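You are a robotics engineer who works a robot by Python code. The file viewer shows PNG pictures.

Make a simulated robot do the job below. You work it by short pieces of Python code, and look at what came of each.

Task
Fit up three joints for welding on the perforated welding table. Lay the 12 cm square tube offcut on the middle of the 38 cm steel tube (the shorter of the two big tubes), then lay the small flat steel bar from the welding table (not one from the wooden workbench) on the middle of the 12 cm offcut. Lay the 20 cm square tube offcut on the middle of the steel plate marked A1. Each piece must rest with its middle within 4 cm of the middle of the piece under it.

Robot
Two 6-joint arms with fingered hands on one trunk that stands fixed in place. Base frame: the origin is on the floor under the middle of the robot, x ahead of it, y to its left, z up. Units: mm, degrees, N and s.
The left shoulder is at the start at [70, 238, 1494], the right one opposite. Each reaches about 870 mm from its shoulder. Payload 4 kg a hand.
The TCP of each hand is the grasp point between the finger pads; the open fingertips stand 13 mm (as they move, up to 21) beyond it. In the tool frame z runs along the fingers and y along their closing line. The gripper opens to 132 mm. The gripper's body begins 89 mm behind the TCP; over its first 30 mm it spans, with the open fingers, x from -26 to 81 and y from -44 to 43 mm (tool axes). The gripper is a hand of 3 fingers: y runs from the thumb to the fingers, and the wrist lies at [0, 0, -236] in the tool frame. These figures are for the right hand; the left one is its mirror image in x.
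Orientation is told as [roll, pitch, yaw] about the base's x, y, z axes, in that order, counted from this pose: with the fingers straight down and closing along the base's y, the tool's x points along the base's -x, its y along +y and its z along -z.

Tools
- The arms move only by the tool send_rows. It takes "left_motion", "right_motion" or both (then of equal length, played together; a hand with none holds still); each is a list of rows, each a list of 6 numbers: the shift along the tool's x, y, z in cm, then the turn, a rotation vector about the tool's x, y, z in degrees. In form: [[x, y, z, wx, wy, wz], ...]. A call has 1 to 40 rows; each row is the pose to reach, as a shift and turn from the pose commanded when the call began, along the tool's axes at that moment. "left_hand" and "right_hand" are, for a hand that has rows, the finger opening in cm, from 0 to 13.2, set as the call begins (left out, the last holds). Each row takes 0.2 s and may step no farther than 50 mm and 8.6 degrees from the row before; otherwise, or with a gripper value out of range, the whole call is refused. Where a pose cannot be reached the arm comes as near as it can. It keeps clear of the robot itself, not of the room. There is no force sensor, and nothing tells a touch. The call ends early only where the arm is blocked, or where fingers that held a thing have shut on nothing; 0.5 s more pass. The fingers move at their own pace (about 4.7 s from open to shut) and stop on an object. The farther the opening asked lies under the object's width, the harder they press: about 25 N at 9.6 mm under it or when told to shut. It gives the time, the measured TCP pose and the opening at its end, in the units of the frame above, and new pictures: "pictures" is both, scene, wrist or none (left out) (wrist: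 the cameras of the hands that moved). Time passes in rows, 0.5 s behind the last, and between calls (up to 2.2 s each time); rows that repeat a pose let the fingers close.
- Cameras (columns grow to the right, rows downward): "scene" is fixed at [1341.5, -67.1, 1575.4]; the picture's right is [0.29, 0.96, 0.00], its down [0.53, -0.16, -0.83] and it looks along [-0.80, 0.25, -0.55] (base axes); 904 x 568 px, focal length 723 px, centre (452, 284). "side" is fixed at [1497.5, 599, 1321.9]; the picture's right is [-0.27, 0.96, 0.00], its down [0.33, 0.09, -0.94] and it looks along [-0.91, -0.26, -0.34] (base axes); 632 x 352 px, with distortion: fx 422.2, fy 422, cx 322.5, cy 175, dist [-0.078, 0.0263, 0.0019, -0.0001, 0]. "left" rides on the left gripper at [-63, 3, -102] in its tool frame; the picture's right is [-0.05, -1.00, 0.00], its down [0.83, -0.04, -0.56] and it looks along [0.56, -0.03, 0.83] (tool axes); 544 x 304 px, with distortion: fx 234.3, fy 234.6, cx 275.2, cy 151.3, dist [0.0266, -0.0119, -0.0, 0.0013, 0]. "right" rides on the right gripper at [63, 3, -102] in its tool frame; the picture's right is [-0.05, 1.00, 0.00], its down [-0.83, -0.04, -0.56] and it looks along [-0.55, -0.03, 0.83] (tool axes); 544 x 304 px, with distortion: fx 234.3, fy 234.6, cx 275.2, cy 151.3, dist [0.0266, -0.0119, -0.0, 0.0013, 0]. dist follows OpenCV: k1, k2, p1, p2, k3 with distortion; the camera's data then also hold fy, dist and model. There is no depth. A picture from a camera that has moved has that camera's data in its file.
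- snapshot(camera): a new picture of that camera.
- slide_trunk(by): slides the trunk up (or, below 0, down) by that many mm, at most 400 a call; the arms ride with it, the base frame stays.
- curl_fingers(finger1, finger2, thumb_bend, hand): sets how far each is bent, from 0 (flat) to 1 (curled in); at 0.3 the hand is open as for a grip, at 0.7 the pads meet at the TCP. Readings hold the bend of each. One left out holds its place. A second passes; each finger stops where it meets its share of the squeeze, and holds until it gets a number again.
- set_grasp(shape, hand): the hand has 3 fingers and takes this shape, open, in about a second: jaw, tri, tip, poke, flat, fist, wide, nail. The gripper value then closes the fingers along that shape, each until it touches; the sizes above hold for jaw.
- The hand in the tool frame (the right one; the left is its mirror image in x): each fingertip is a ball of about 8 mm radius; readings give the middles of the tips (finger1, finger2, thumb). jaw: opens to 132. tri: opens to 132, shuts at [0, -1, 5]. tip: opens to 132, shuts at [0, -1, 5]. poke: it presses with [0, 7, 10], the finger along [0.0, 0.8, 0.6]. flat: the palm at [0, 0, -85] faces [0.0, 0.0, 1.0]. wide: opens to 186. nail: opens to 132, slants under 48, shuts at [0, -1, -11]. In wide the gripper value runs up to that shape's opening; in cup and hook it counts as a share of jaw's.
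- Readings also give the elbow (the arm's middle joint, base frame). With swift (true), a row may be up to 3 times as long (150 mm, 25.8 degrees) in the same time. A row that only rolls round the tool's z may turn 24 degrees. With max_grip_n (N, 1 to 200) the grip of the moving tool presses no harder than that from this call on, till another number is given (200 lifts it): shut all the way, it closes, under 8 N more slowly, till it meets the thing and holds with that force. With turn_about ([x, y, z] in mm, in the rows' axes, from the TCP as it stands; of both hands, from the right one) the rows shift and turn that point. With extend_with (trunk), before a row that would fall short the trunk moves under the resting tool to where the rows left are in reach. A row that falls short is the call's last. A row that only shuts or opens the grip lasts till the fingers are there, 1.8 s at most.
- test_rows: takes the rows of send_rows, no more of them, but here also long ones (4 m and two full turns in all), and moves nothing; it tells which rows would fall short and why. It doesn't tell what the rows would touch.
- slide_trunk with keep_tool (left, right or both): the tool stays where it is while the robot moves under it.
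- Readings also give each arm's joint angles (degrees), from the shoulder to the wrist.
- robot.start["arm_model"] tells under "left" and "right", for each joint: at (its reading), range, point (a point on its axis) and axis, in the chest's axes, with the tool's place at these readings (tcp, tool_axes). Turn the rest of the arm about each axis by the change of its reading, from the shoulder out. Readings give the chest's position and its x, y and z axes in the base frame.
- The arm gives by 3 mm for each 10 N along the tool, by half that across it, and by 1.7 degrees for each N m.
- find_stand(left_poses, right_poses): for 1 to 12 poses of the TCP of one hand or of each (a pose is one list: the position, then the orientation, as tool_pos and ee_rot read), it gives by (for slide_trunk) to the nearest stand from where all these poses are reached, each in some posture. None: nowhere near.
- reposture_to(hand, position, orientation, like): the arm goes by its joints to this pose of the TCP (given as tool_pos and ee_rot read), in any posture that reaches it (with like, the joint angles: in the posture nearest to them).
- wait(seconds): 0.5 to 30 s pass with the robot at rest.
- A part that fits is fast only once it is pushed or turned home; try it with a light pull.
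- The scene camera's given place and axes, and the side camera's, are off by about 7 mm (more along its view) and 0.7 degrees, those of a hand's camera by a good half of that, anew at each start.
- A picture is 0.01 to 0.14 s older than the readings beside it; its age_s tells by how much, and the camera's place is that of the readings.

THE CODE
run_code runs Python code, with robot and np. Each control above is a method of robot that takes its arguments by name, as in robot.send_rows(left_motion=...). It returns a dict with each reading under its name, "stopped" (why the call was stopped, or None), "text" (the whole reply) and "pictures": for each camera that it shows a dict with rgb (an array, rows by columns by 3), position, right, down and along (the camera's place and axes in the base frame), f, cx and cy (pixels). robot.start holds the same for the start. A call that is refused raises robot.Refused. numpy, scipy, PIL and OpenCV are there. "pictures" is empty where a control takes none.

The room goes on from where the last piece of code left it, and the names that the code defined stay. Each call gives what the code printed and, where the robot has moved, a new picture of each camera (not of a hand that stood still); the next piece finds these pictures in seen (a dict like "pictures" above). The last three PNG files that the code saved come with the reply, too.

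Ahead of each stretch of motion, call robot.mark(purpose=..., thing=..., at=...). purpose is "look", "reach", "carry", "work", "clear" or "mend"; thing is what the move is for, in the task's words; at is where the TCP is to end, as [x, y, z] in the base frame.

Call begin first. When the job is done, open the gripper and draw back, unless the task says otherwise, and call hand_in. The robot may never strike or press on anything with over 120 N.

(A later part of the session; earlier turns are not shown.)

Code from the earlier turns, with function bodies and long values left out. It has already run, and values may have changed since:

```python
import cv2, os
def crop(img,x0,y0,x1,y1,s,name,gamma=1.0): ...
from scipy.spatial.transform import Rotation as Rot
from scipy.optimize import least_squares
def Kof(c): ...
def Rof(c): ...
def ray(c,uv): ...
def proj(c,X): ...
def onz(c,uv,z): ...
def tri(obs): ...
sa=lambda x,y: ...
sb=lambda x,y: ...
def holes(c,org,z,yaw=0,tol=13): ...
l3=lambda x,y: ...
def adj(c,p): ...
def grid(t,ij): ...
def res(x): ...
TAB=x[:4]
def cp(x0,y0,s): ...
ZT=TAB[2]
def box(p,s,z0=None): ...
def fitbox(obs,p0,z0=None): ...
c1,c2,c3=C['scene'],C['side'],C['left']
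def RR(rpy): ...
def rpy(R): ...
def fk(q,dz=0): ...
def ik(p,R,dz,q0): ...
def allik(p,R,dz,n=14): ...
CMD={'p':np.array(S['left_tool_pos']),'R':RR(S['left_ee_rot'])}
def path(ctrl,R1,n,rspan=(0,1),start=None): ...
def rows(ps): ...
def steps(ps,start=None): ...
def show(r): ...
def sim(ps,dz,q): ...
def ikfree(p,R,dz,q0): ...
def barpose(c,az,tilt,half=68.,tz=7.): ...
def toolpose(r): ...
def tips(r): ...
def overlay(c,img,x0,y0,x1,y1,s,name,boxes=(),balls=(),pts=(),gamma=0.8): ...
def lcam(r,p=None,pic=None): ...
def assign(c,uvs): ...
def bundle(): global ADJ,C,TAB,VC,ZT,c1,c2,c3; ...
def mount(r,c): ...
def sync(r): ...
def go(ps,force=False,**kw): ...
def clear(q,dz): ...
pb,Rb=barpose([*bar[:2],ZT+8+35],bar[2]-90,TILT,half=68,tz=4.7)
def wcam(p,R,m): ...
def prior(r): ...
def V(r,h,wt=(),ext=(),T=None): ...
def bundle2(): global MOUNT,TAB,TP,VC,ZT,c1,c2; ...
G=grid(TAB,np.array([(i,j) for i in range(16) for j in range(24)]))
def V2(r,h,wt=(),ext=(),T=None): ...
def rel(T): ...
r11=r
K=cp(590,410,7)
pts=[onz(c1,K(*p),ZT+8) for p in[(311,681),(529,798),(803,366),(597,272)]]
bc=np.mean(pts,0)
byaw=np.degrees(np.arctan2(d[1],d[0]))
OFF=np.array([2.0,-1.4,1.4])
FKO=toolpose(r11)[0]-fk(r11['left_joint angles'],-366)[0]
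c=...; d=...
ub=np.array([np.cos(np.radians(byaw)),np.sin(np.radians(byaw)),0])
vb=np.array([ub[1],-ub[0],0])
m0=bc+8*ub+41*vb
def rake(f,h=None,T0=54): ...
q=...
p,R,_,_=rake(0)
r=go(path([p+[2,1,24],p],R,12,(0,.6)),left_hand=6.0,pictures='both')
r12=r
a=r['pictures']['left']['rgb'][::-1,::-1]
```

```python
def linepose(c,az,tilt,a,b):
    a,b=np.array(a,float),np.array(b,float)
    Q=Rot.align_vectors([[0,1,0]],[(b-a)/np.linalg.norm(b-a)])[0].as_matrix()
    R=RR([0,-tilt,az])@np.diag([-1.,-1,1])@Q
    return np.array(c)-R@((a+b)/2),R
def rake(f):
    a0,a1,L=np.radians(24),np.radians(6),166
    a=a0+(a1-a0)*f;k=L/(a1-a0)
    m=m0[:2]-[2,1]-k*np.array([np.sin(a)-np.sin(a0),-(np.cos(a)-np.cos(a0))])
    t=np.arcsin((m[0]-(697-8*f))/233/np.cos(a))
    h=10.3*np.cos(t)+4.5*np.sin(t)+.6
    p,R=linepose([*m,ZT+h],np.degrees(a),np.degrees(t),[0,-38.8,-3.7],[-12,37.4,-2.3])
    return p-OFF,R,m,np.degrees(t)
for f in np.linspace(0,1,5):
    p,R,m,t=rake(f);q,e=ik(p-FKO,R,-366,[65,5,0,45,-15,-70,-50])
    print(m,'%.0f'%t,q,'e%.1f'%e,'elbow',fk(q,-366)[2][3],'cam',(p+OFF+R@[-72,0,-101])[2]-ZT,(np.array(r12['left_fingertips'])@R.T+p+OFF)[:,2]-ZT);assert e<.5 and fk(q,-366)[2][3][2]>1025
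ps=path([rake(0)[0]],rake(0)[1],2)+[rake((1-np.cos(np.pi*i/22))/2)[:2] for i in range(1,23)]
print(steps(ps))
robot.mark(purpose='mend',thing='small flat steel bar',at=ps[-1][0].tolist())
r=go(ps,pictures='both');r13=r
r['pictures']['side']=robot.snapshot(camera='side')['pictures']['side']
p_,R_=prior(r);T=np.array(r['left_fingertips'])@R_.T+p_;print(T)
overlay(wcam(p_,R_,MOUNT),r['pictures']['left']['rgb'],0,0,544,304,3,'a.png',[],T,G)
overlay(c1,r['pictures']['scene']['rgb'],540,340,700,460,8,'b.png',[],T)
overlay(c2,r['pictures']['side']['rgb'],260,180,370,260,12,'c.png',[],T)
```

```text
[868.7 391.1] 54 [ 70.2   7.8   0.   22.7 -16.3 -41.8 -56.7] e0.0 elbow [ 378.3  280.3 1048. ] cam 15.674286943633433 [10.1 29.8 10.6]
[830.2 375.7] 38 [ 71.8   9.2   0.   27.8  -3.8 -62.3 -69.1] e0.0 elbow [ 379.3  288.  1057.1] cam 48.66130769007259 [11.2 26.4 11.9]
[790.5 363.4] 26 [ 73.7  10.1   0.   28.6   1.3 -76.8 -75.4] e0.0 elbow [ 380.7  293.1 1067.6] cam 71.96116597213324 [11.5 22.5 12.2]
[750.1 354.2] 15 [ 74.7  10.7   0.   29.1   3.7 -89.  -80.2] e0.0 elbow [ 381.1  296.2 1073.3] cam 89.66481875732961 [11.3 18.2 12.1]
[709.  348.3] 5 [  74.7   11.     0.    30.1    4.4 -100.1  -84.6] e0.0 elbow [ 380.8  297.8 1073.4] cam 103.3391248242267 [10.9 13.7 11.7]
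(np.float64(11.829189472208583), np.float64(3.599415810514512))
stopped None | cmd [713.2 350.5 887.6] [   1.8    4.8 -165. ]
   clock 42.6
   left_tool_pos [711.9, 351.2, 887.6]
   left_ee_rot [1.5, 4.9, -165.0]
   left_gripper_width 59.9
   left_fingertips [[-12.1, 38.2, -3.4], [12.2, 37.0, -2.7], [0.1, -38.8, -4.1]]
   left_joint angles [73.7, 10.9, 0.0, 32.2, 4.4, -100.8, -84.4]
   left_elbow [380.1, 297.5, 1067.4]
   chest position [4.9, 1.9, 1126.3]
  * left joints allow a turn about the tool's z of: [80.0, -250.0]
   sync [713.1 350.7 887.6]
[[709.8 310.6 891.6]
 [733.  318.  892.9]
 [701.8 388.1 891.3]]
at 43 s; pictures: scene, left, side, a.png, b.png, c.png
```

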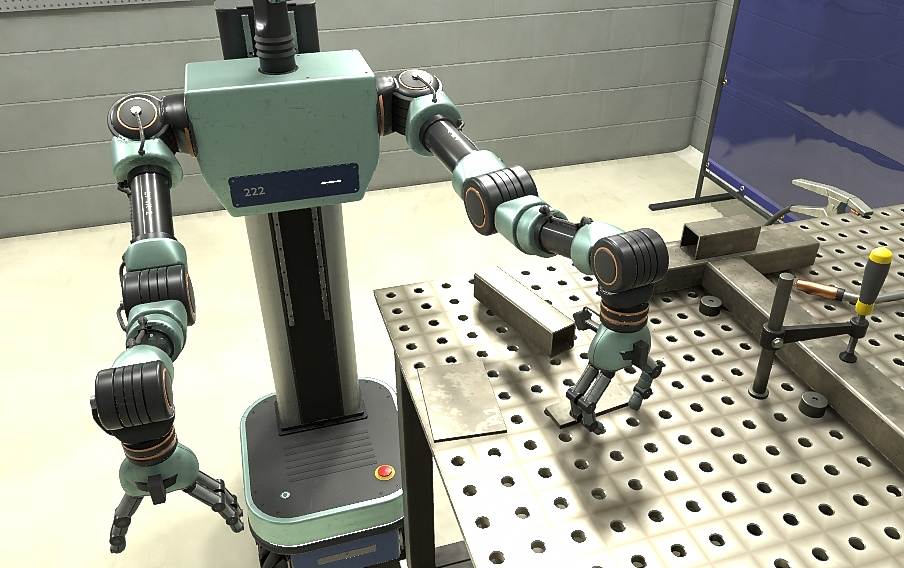

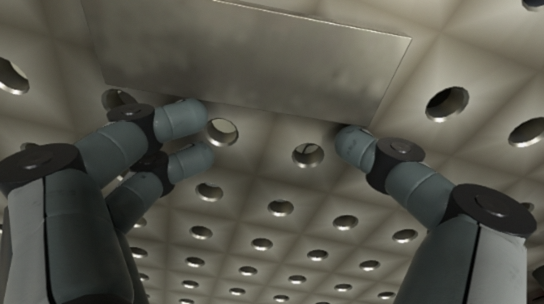

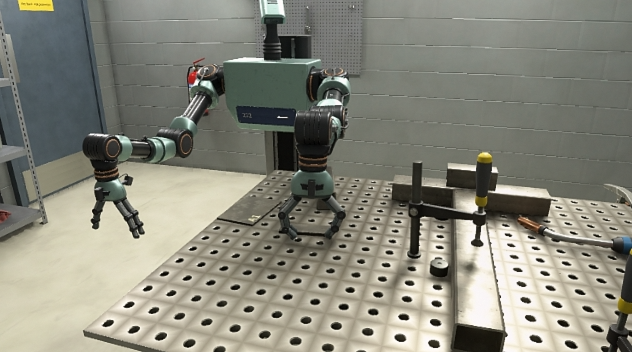

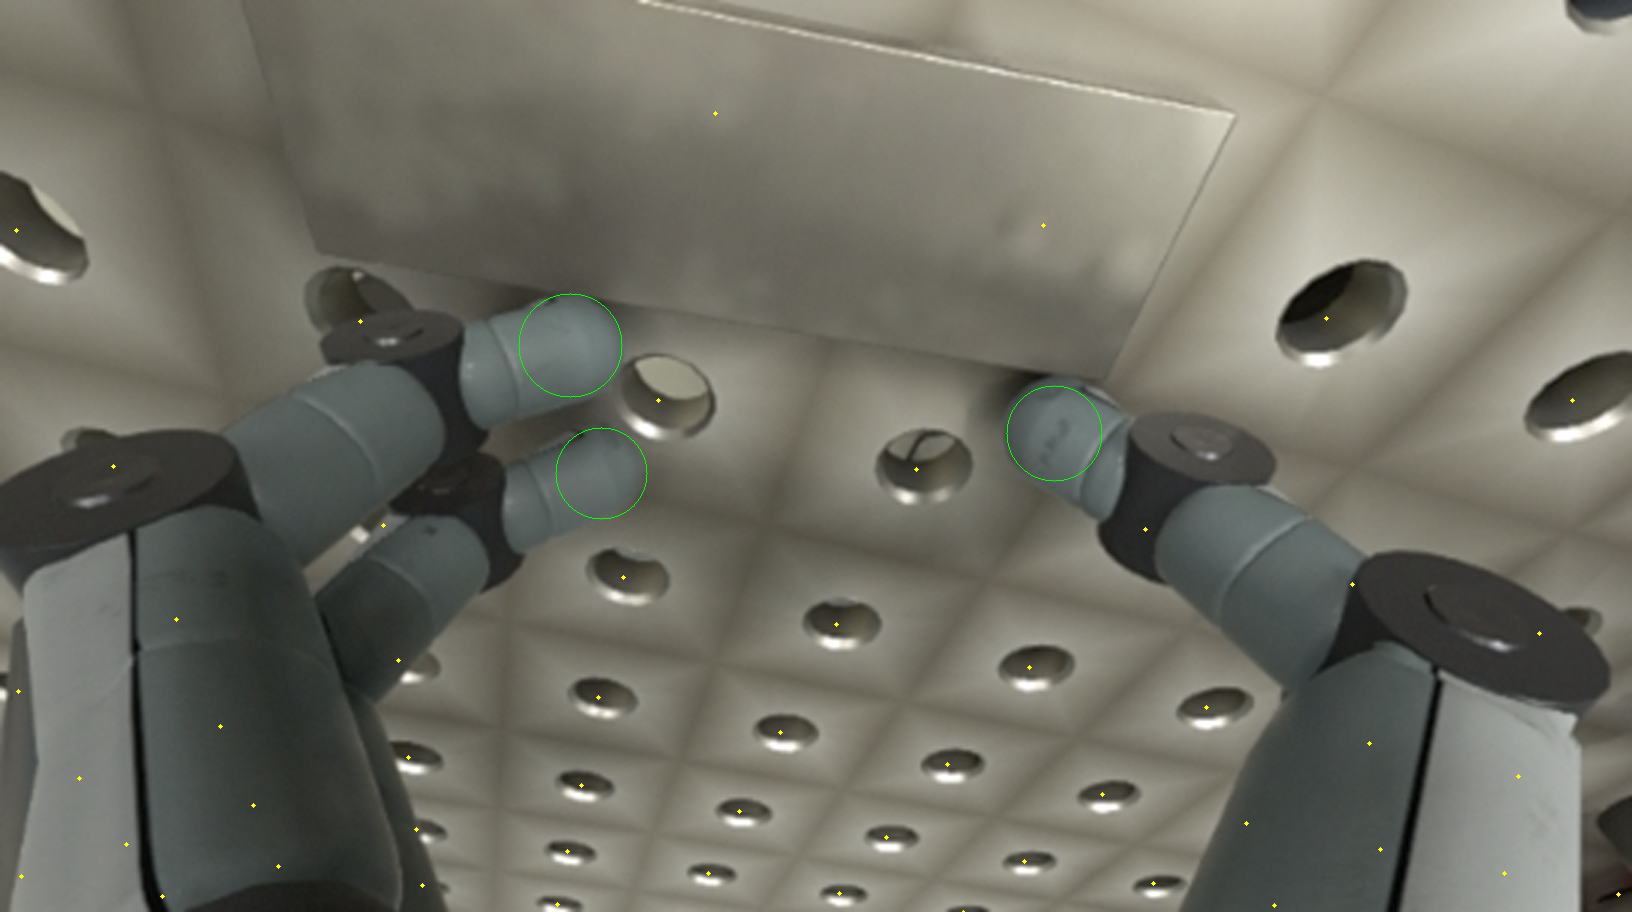

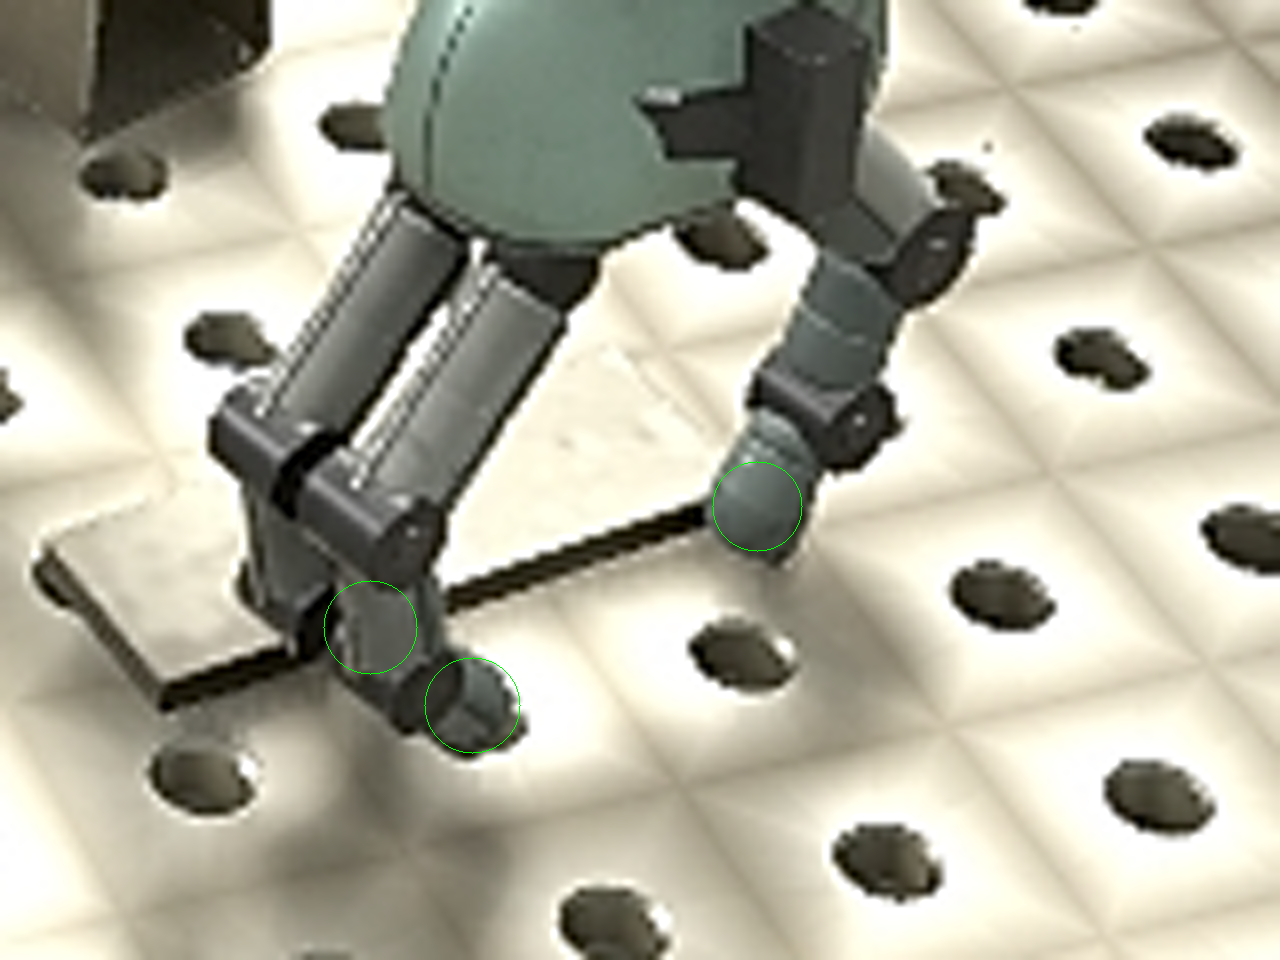

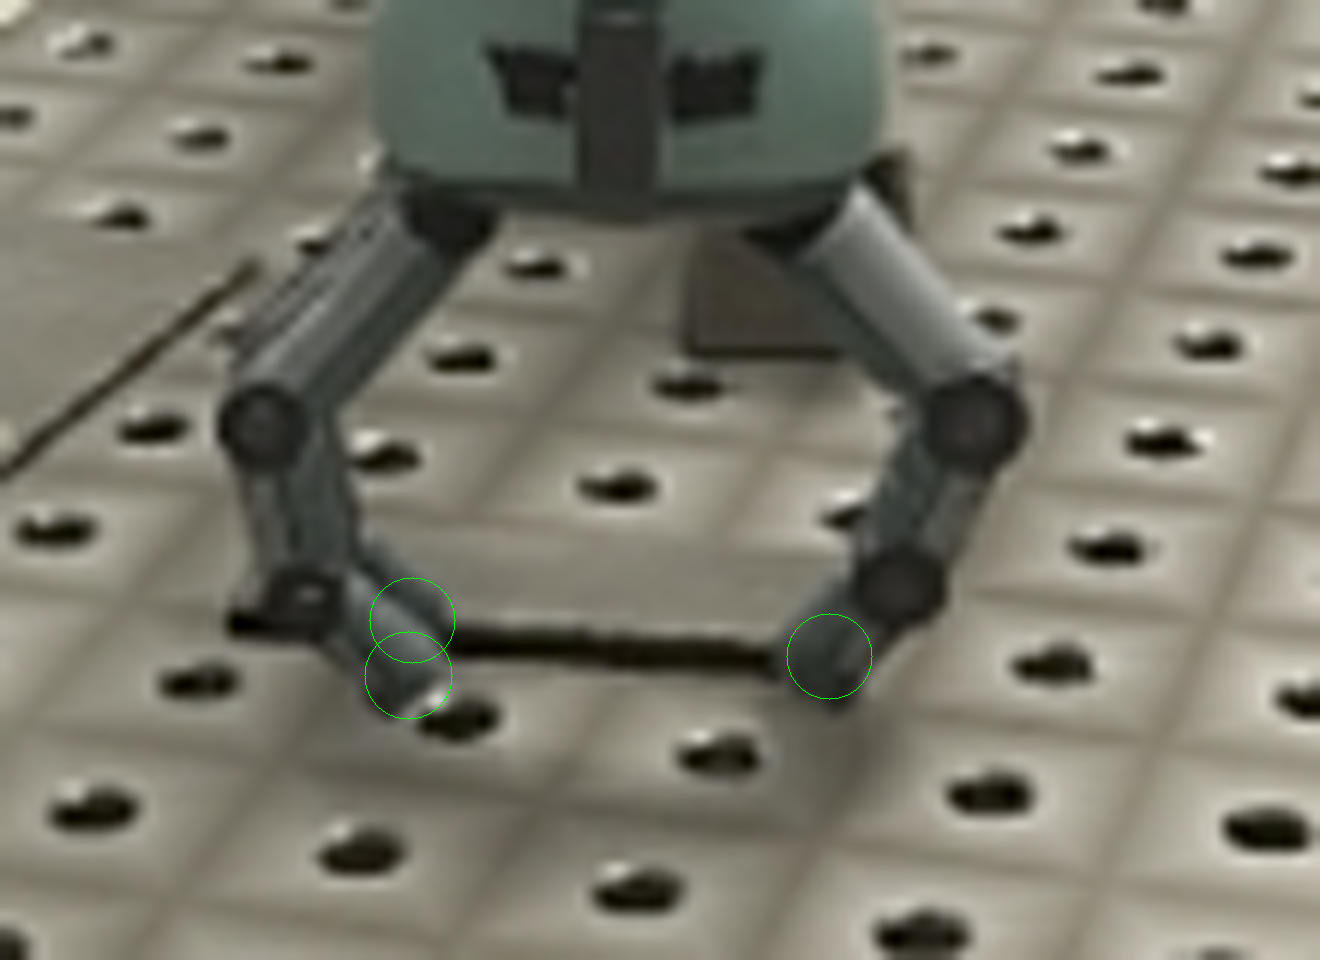

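```python
def pnp(r,h):
    p0,Ra=prior(r);hh=assign(wcam(p0,Ra,MOUNT),[l3(*p) for p in h])
    def ps_(d): return p0+d[:3],Rot.from_rotvec(d[3:],degrees=True).as_matrix()@Ra
    f=least_squares(lambda d:np.r_[(proj(wcam(*ps_(d),MOUNT),grid(TAB,hh[:,:2]))-hh[:,2:]).ravel()/.5,d[:3]/1.5,d[3:]/.2],np.zeros(6))
    print('pnp',f.x,'res',np.abs(f.fun).max());return ps_(f.x)
p_,R_=pnp(r13,[(669,398),(924,466),(1342,313),(628,576),(842,624),(1036,668),(1214,708),(603,697),(785,733),(952,766),(1108,796),(584,786),(743,812),(891,838)])
cw=wcam(p_,R_,MOUNT);print('seen-cmd',p_-CMD['p'])
N=cp(540,340,8)
bar2=fitbox([(c1,(-1,1,1),N(48,546)),(c1,(-1,-1,1),N(167,683)),(c1,(-1,-1,0),N(164,713)),(c1,(1,1,1),N(612,343)),(cw,(-1,-1,1),l3(319,252)),(cw,(1,-1,1),l3(1104,381)),(cw,(1,1,1),l3(1236,116))],[680,335,96,120,39,8])
OFF2=p_-CMD['p']
Rn=RR([0,0,bar2[2]+180])
gn=np.array([*bar2[:2],ZT+10.5])-OFF2
ps=path([CMD['p']+[2,0,22],gn+[0,0,26],gn],Rn,16,(.14,.8))
print(steps(ps));q=sim(ps[::3],-366,r13['left_joint angles'])
for p,R in ps: print((np.array([[-12,33,-4],[12,33,-4],[0,-33,-5]])@R.T+p+OFF2-[*bar2[:2],ZT])@Rot.from_euler('z',bar2[2]-90,degrees=True).as_matrix()[:,[0,2]] .T.T .round(3) @np.eye(2) .ravel().reshape(2,2) if False else ((np.array([[-12,33,-4],[12,33,-4],[0,-33,-5]])@R.T+p+OFF2-[*bar2[:2],ZT])@Rot.from_euler('z',bar2[2]-90,degrees=True).as_matrix())[:,[0,2]].ravel())
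```

```text
pnp [ 1.3 -1.2 -0.3 -0.   0.1  0.1] res 1.9652686615560242
seen-cmd [-0.  -1.1  0.2]
[681.6 329.2  97.9 118.5  38.9   8.4] res 1.105509882419824
(np.float64(6.869651510339968), np.float64(12.292300628423614))
[713.3 350.5 888.3] [ 76.9  10.8   0.   25.3   3.9 -97.5 -84.8] e0.0 [ 382.8  296.8 1085. ]
[713.  349.8 897.9] [ 77.6  10.7   0.   25.7   3.7 -98.6 -83.9] e0.0 [ 383.4  296.4 1088.7]
[703.8 343.7 911.3] [  77.     9.8    0.    29.5    2.2 -103.4  -51. ] e0.0 [ 383.8  291.6 1085.4]
[687.1 333.7 910.6] [  73.3    9.2    0.    37.     2.5 -109.5  -13.7] e0.0 [ 381.   288.3 1064.9]
[681.9 330.5 896.5] [  71.     9.2    0.    38.8    3.2 -110.     0.3] e0.0 [ 378.3  288.1 1052.8]
[681.6 330.4 890.5] [  70.4    9.2    0.    39.     3.3 -109.6    0.4] e0.0 [ 377.4  288.1 1049.2]
[25.9 12.3 49.6 14.3 29.8 12.2]
[26.  14.3 49.8 16.3 29.9 14.2]
[26.  17.6 49.7 19.6 29.9 17.5]
[26.  21.9 49.7 23.9 28.9 21.8]
[30.2 27.2 53.1 28.9 22.  26.7]
[33.6 32.2 54.7 33.6 13.  31.5]
[35.6 35.8 53.9 36.9  2.4 35.1]
[36.3 37.7 51.  38.5 -8.6 37.1]
[ 35.9  37.7  46.3  38.2 -18.5  37.5]
[ 35.1  34.9  40.7  35.2 -26.2  35.2]
[ 34.9  29.9  36.1  29.9 -30.5  30.7]
[ 33.9  24.8  33.9  24.8 -32.1  25.8]
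[ 33.3  20.4  33.3  20.4 -32.7  21.4]
[ 33.1  17.2  33.1  17.2 -32.9  18.2]
[ 33.   15.2  33.   15.2 -33.   16.2]
[ 33.   14.5  33.   14.5 -33.   15.5]
at 43 s; pictures: none, as the robot has not moved
```

```python
ps=path([CMD['p']+[2,0,22],gn+[0,0,26],gn],Rn,21,(.1,.85));print(steps(ps))
robot.mark(purpose='reach',thing='small flat steel bar',at=(gn-[0,0,6]).tolist())
r=go(ps,left_hand=4.8,pictures='both');r14=r
r['pictures']['side']=robot.snapshot(camera='side')['pictures']['side']
p_,R_=prior(r);T=np.array(r['left_fingertips'])@R_.T+p_;print(T)
overlay(wcam(p_,R_,MOUNT),r['pictures']['left']['rgb'],0,0,544,304,3,'a.png',[(bar2,None)],T,G)
overlay(c1,r['pictures']['scene']['rgb'],530,340,670,460,9,'b.png',[],T)
crop(r['pictures']['left']['rgb'],140,70,400,190,7,'c.png',.6)
```

```text
(np.float64(5.268531691570943), np.float64(8.287158428342563))
stopped None | cmd [681.6 330.4 890.5] [  0.    0.  -82.1]
   clock 47.9
   left_tool_pos [680.5, 329.4, 889.8]
   left_ee_rot [-0.1, 0.1, -82.2]
   left_gripper_width 48.4
   left_fingertips [[-11.2, 31.6, -10.8], [12.3, 31.3, -10.8], [0.1, -33.4, -10.7]]
   left_joint angles [68.6, 9.3, 0.0, 43.1, 3.5, -111.8, 0.3]
   left_elbow [377.0, 287.9, 1040.9]
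   chest position [5.0, 1.9, 1126.3]
  * left joints allow a turn about the tool's z of: [170.0, -170.0]
   sync [682.3 330.3 890.2]
[[713.6 322.6 901.6]
 [710.1 345.8 901.6]
 [647.7 325.  901.6]]
at 48 s; pictures: scene, left, side, a.png, b.png, c.png
```

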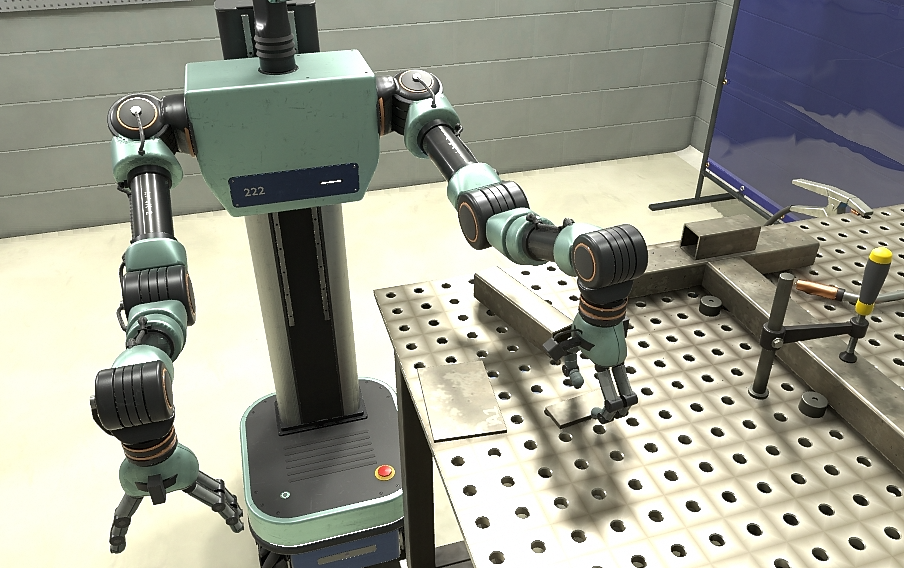

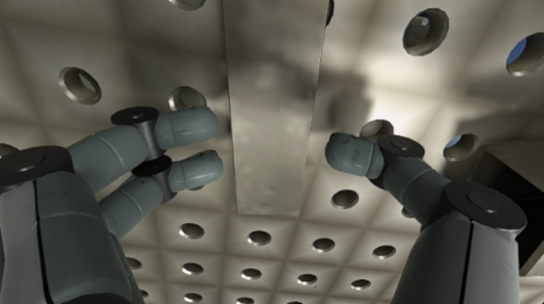

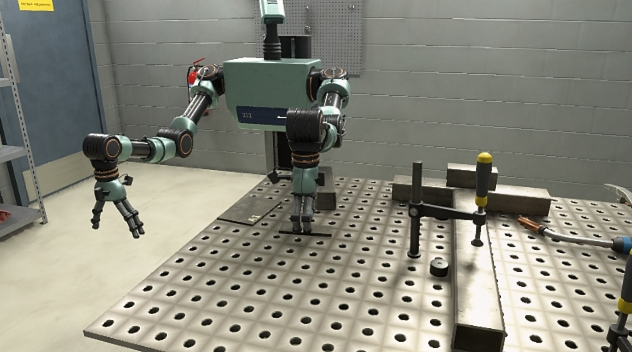

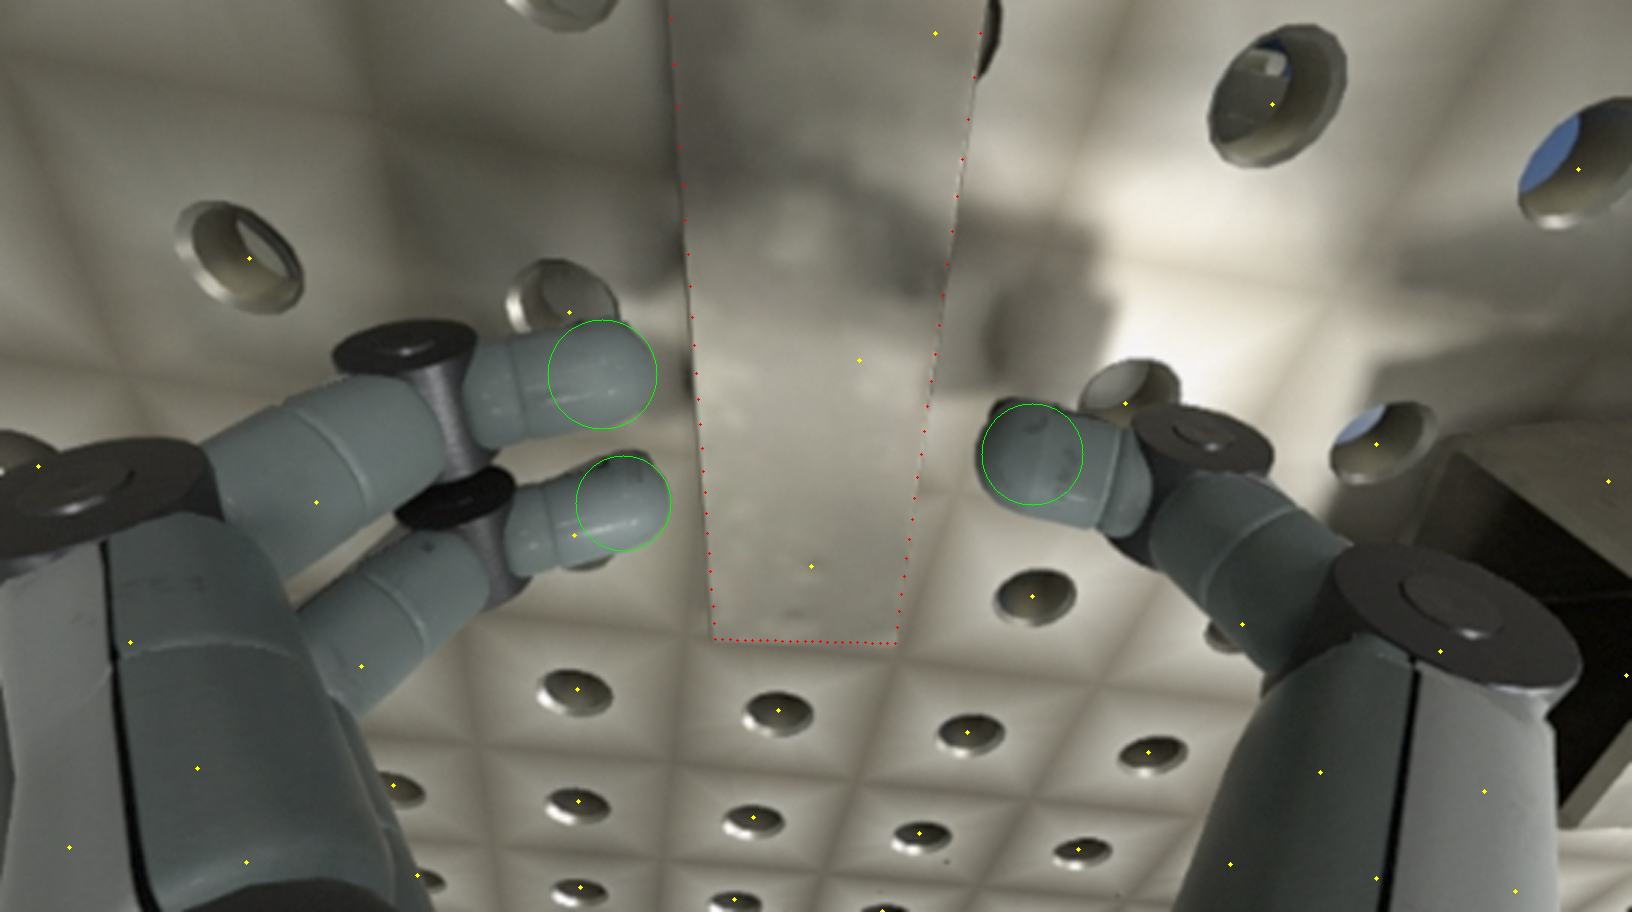

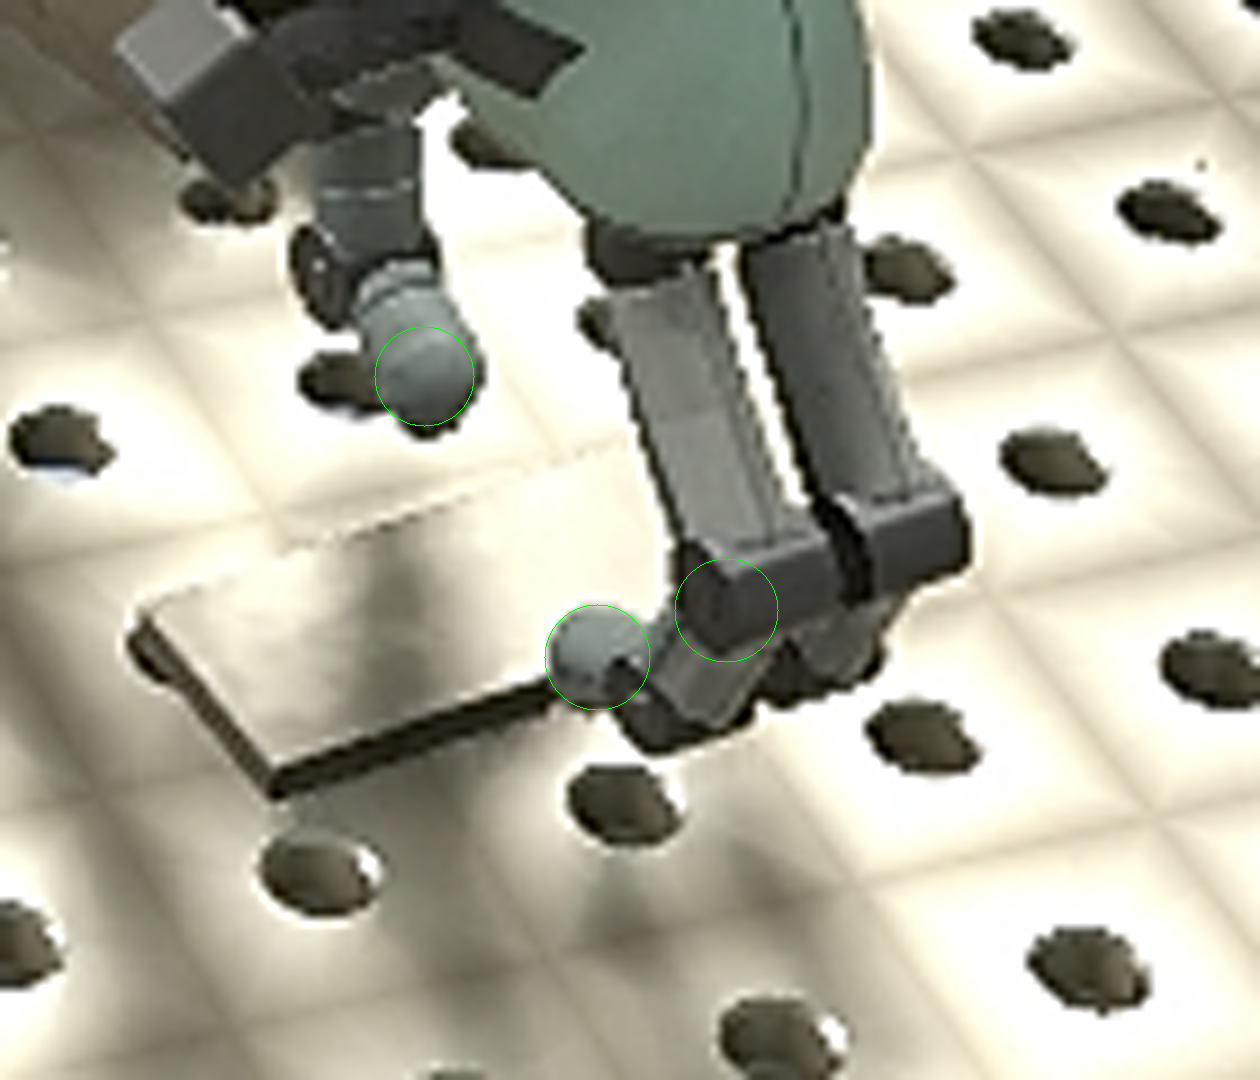

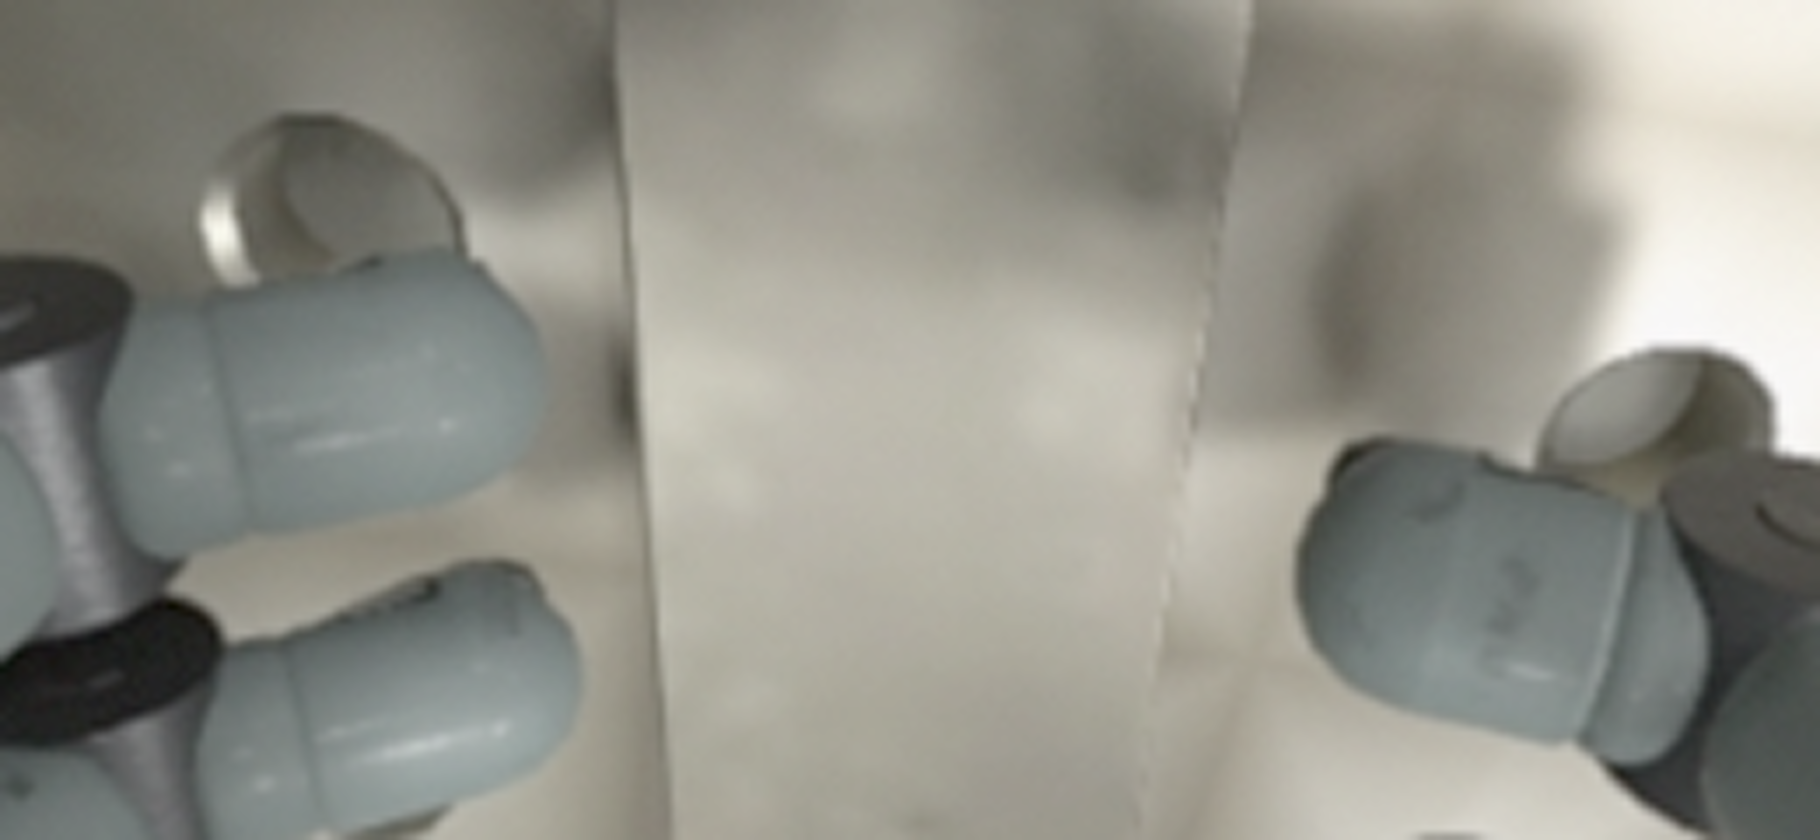

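```python
h14=[(240,261),(1277,100),(1384,443),(1035,598),(575,693),(777,714),(970,736),(1153,756),(577,806),(752,821),(921,837),(1083,853),(579,892)]
p_,R_=pnp(r14,h14);p14=p_
Rb2=Rot.from_euler('z',bar2[2]-90,degrees=True).as_matrix()
TN=np.array([[-11.8,31.5,-10.8],[12,31.5,-10.8],[0,-33,-10.8]])
T=(TN@R_.T+p_-[*bar2[:2],ZT])@Rb2;print(T)
mid=(T[0]+T[1])/4+T[2]/2
gn=CMD['p']-Rb2@[mid[0],mid[1],mid[2]-7.0]
r=go(path([gn],CMD['R'],4),pictures='both');r15=r
def track(ra,ha,rb):
    # find the same holes in a later picture by template matching around their predicted places
    ca=wcam(*pnp(ra,ha),MOUNT);cb=wcam(*prior(rb),MOUNT);hh=assign(ca,[l3(*p) for p in ha]);X=grid(TAB,hh[:,:2])
    up=lambda r:cv2.resize(cv2.cvtColor(r['pictures']['left']['rgb'],cv2.COLOR_RGB2GRAY),None,fx=3,fy=3,interpolation=cv2.INTER_CUBIC)
    ia,ib=up(ra),up(rb);pb_=(proj(cb,X)+.5)*3-.5
    Hm=cv2.findHomography(np.array(ha,float),pb_)[0];iw=cv2.warpPerspective(ia,Hm,ib.shape[::-1]);pw=cv2.perspectiveTransform(np.array([ha],float),Hm)[0];out=[]
    for x,y in pw:
        i,j=int(round(x)),int(round(y))
        if min(i-70,j-55)<0 or i+70>ib.shape[1] or j+55>ib.shape[0]: continue
        m=cv2.matchTemplate(ib[j-55:j+55,i-70:i+70],iw[j-35:j+35,i-50:i+50],cv2.TM_CCOEFF_NORMED);_,s,_,l=cv2.minMaxLoc(m)
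        if s>.85: out.append((x+l[0]-20,y+l[1]-20))
    return out
h15=track(r14,h14,r15);print(len(h15));p_,R_=pnp(r15,h15)
print((TN@R_.T+p_-[*bar2[:2],ZT])@Rb2)
crop(r['pictures']['left']['rgb'],140,70,400,190,7,'a.png',.6)
crop(r['pictures']['scene']['rgb'],530,340,670,460,9,'b.png',.8)
```

```text
pnp [-0.5  0.6 -1.4 -0.  -0.  -0.2] res 1.26731583058546
[[ 30.2 -11.   20. ]
 [ 30.3  12.8  20. ]
 [-34.3   1.2  20. ]]
stopped None | cmd [683.8 329.6 877.5] [  0.    0.  -82.1]
   clock 49.1
   left_tool_pos [683.7, 330.3, 877.7]
   left_ee_rot [-0.1, 0.1, -82.2]
   left_gripper_width 48.5
   left_fingertips [[-11.2, 31.6, -10.8], [12.3, 31.3, -10.8], [0.4, -33.0, -11.8]]
   left_joint angles [68.2, 9.1, 0.0, 41.6, 3.5, -109.7, 0.4]
   left_elbow [376.5, 287.1, 1038.2]
   chest position [4.7, 1.8, 1126.3]
  * left joints allow a turn about the tool's z of: [170.0, -170.0]
   sync [684.2 329.8 877.2]
pnp [-0.5  0.6 -1.4 -0.  -0.  -0.2] res 1.26731583058546
6
pnp [-0.7 -0.8 -0.5 -0.2  0.1 -0.1] res 1.0806638527444647
[[ 32.5 -12.1   7.6]
 [ 32.6  11.7   7.6]
 [-31.9   0.    7.8]]
at 49 s; pictures: scene, left, side, a.png, b.png
```

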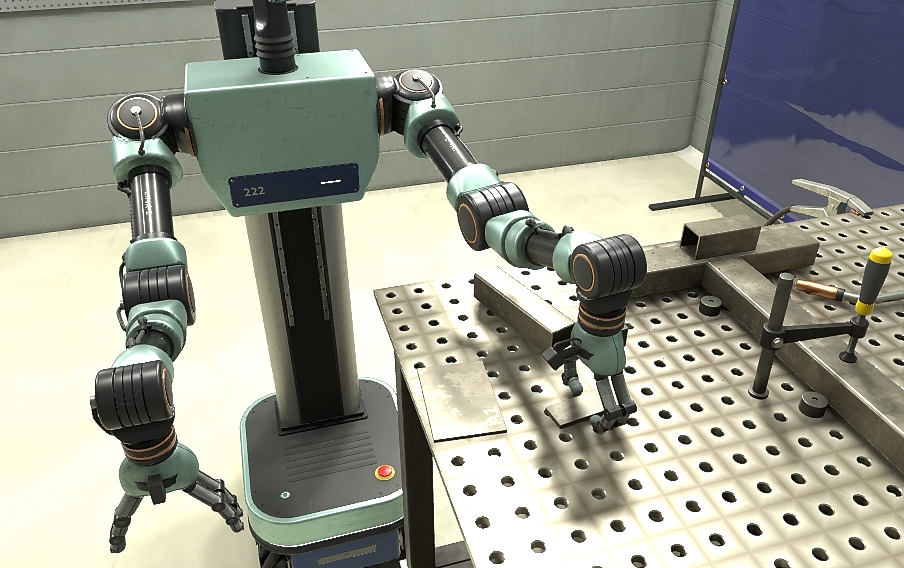

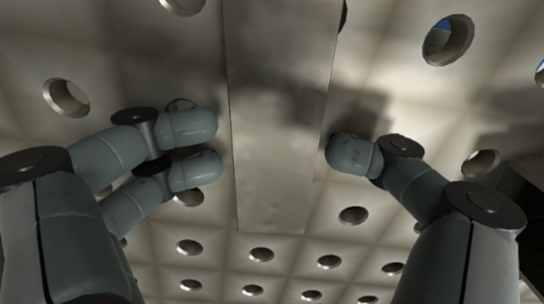

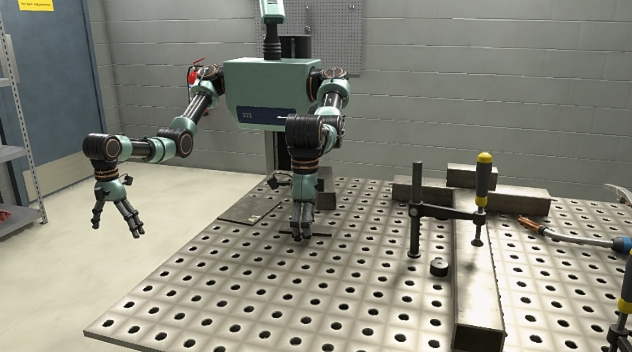

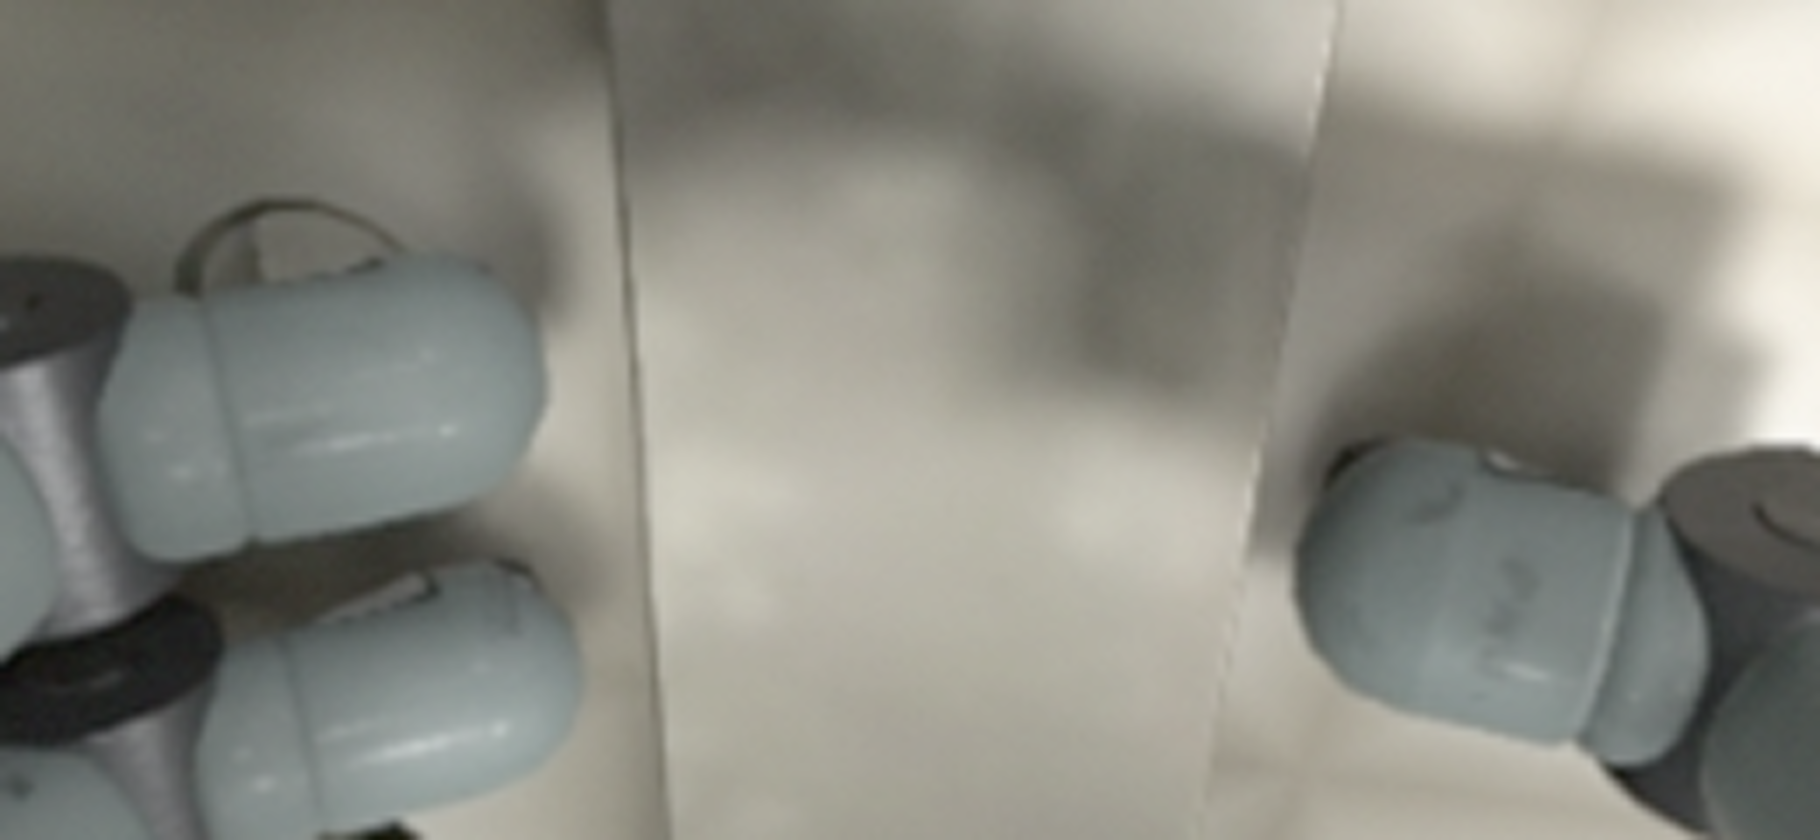

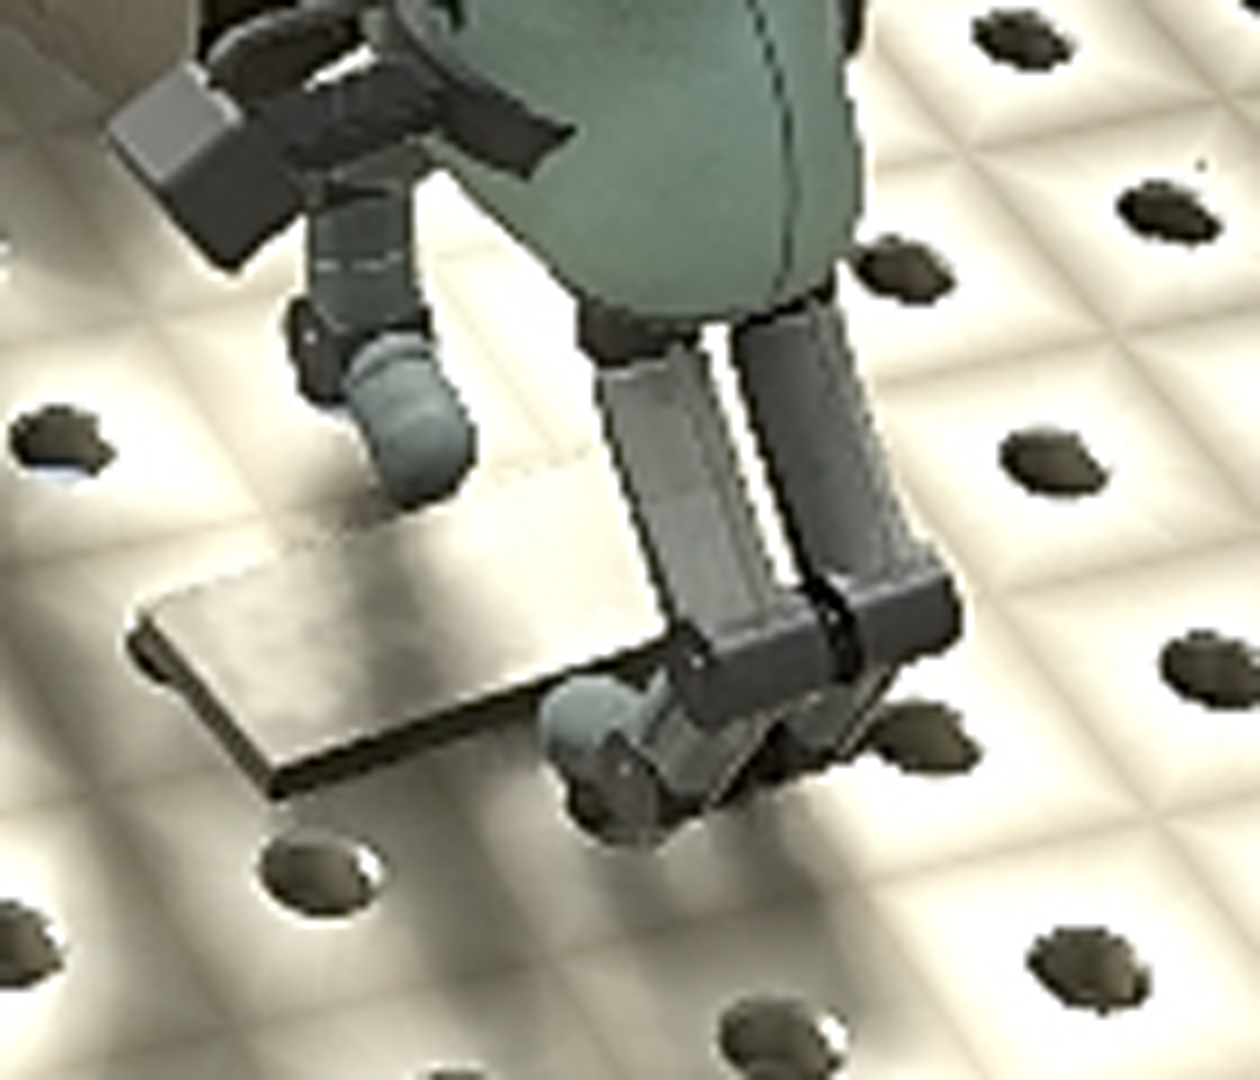

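```python
p15=p_
gn=CMD['p']+[0,0,-2.5]
r=go([(gn,CMD['R'])]*4,left_hand=0,max_grip_n=14,pictures='both');r16=r
h16=track(r14,h14,r16);print(len(h16));p_,R_=pnp(r16,h16);print('moved',p_-p15);p16=p_
print((np.array(r['left_fingertips'])@R_.T+p_-[*bar2[:2],ZT])@Rb2)
crop(r['pictures']['left']['rgb'],140,70,400,190,7,'a.png',.6)
crop(r['pictures']['scene']['rgb'],530,340,670,460,9,'b.png',.8)
```

```text
stopped None | cmd [683.8 329.6 875. ] [  0.    0.  -82.1]
   clock 50.3
   left_tool_pos [684.0, 329.4, 876.2]
   left_ee_rot [0.0, 0.1, -82.2]
   left_gripper_width 36.1
   left_fingertips [[-12.4, 24.9, -11.7], [12.4, 25.0, -12.4], [-0.7, -27.1, -13.2]]
   left_joint angles [68.2, 9.1, 0.0, 41.3, 3.5, -109.4, 0.4]
   left_elbow [376.5, 287.1, 1038.2]
   chest position [4.1, -0.7, 1126.0]
  * left joints allow a turn about the tool's z of: [170.0, -170.0]
   sync [683.8 330.2 874.9]
pnp [-0.5  0.6 -1.4 -0.  -0.  -0.2] res 1.26731583058546
6
pnp [-0.6 -0.4 -0.6 -0.2  0.1 -0.1] res 1.1972596038908705
moved [ 0.4 -0.3 -1.1]
[[ 26.2 -13.    7.5]
 [ 26.4  11.8   8.1]
 [-25.7  -1.    9. ]]
at 50 s; pictures: scene, left, side, a.png, b.png
```

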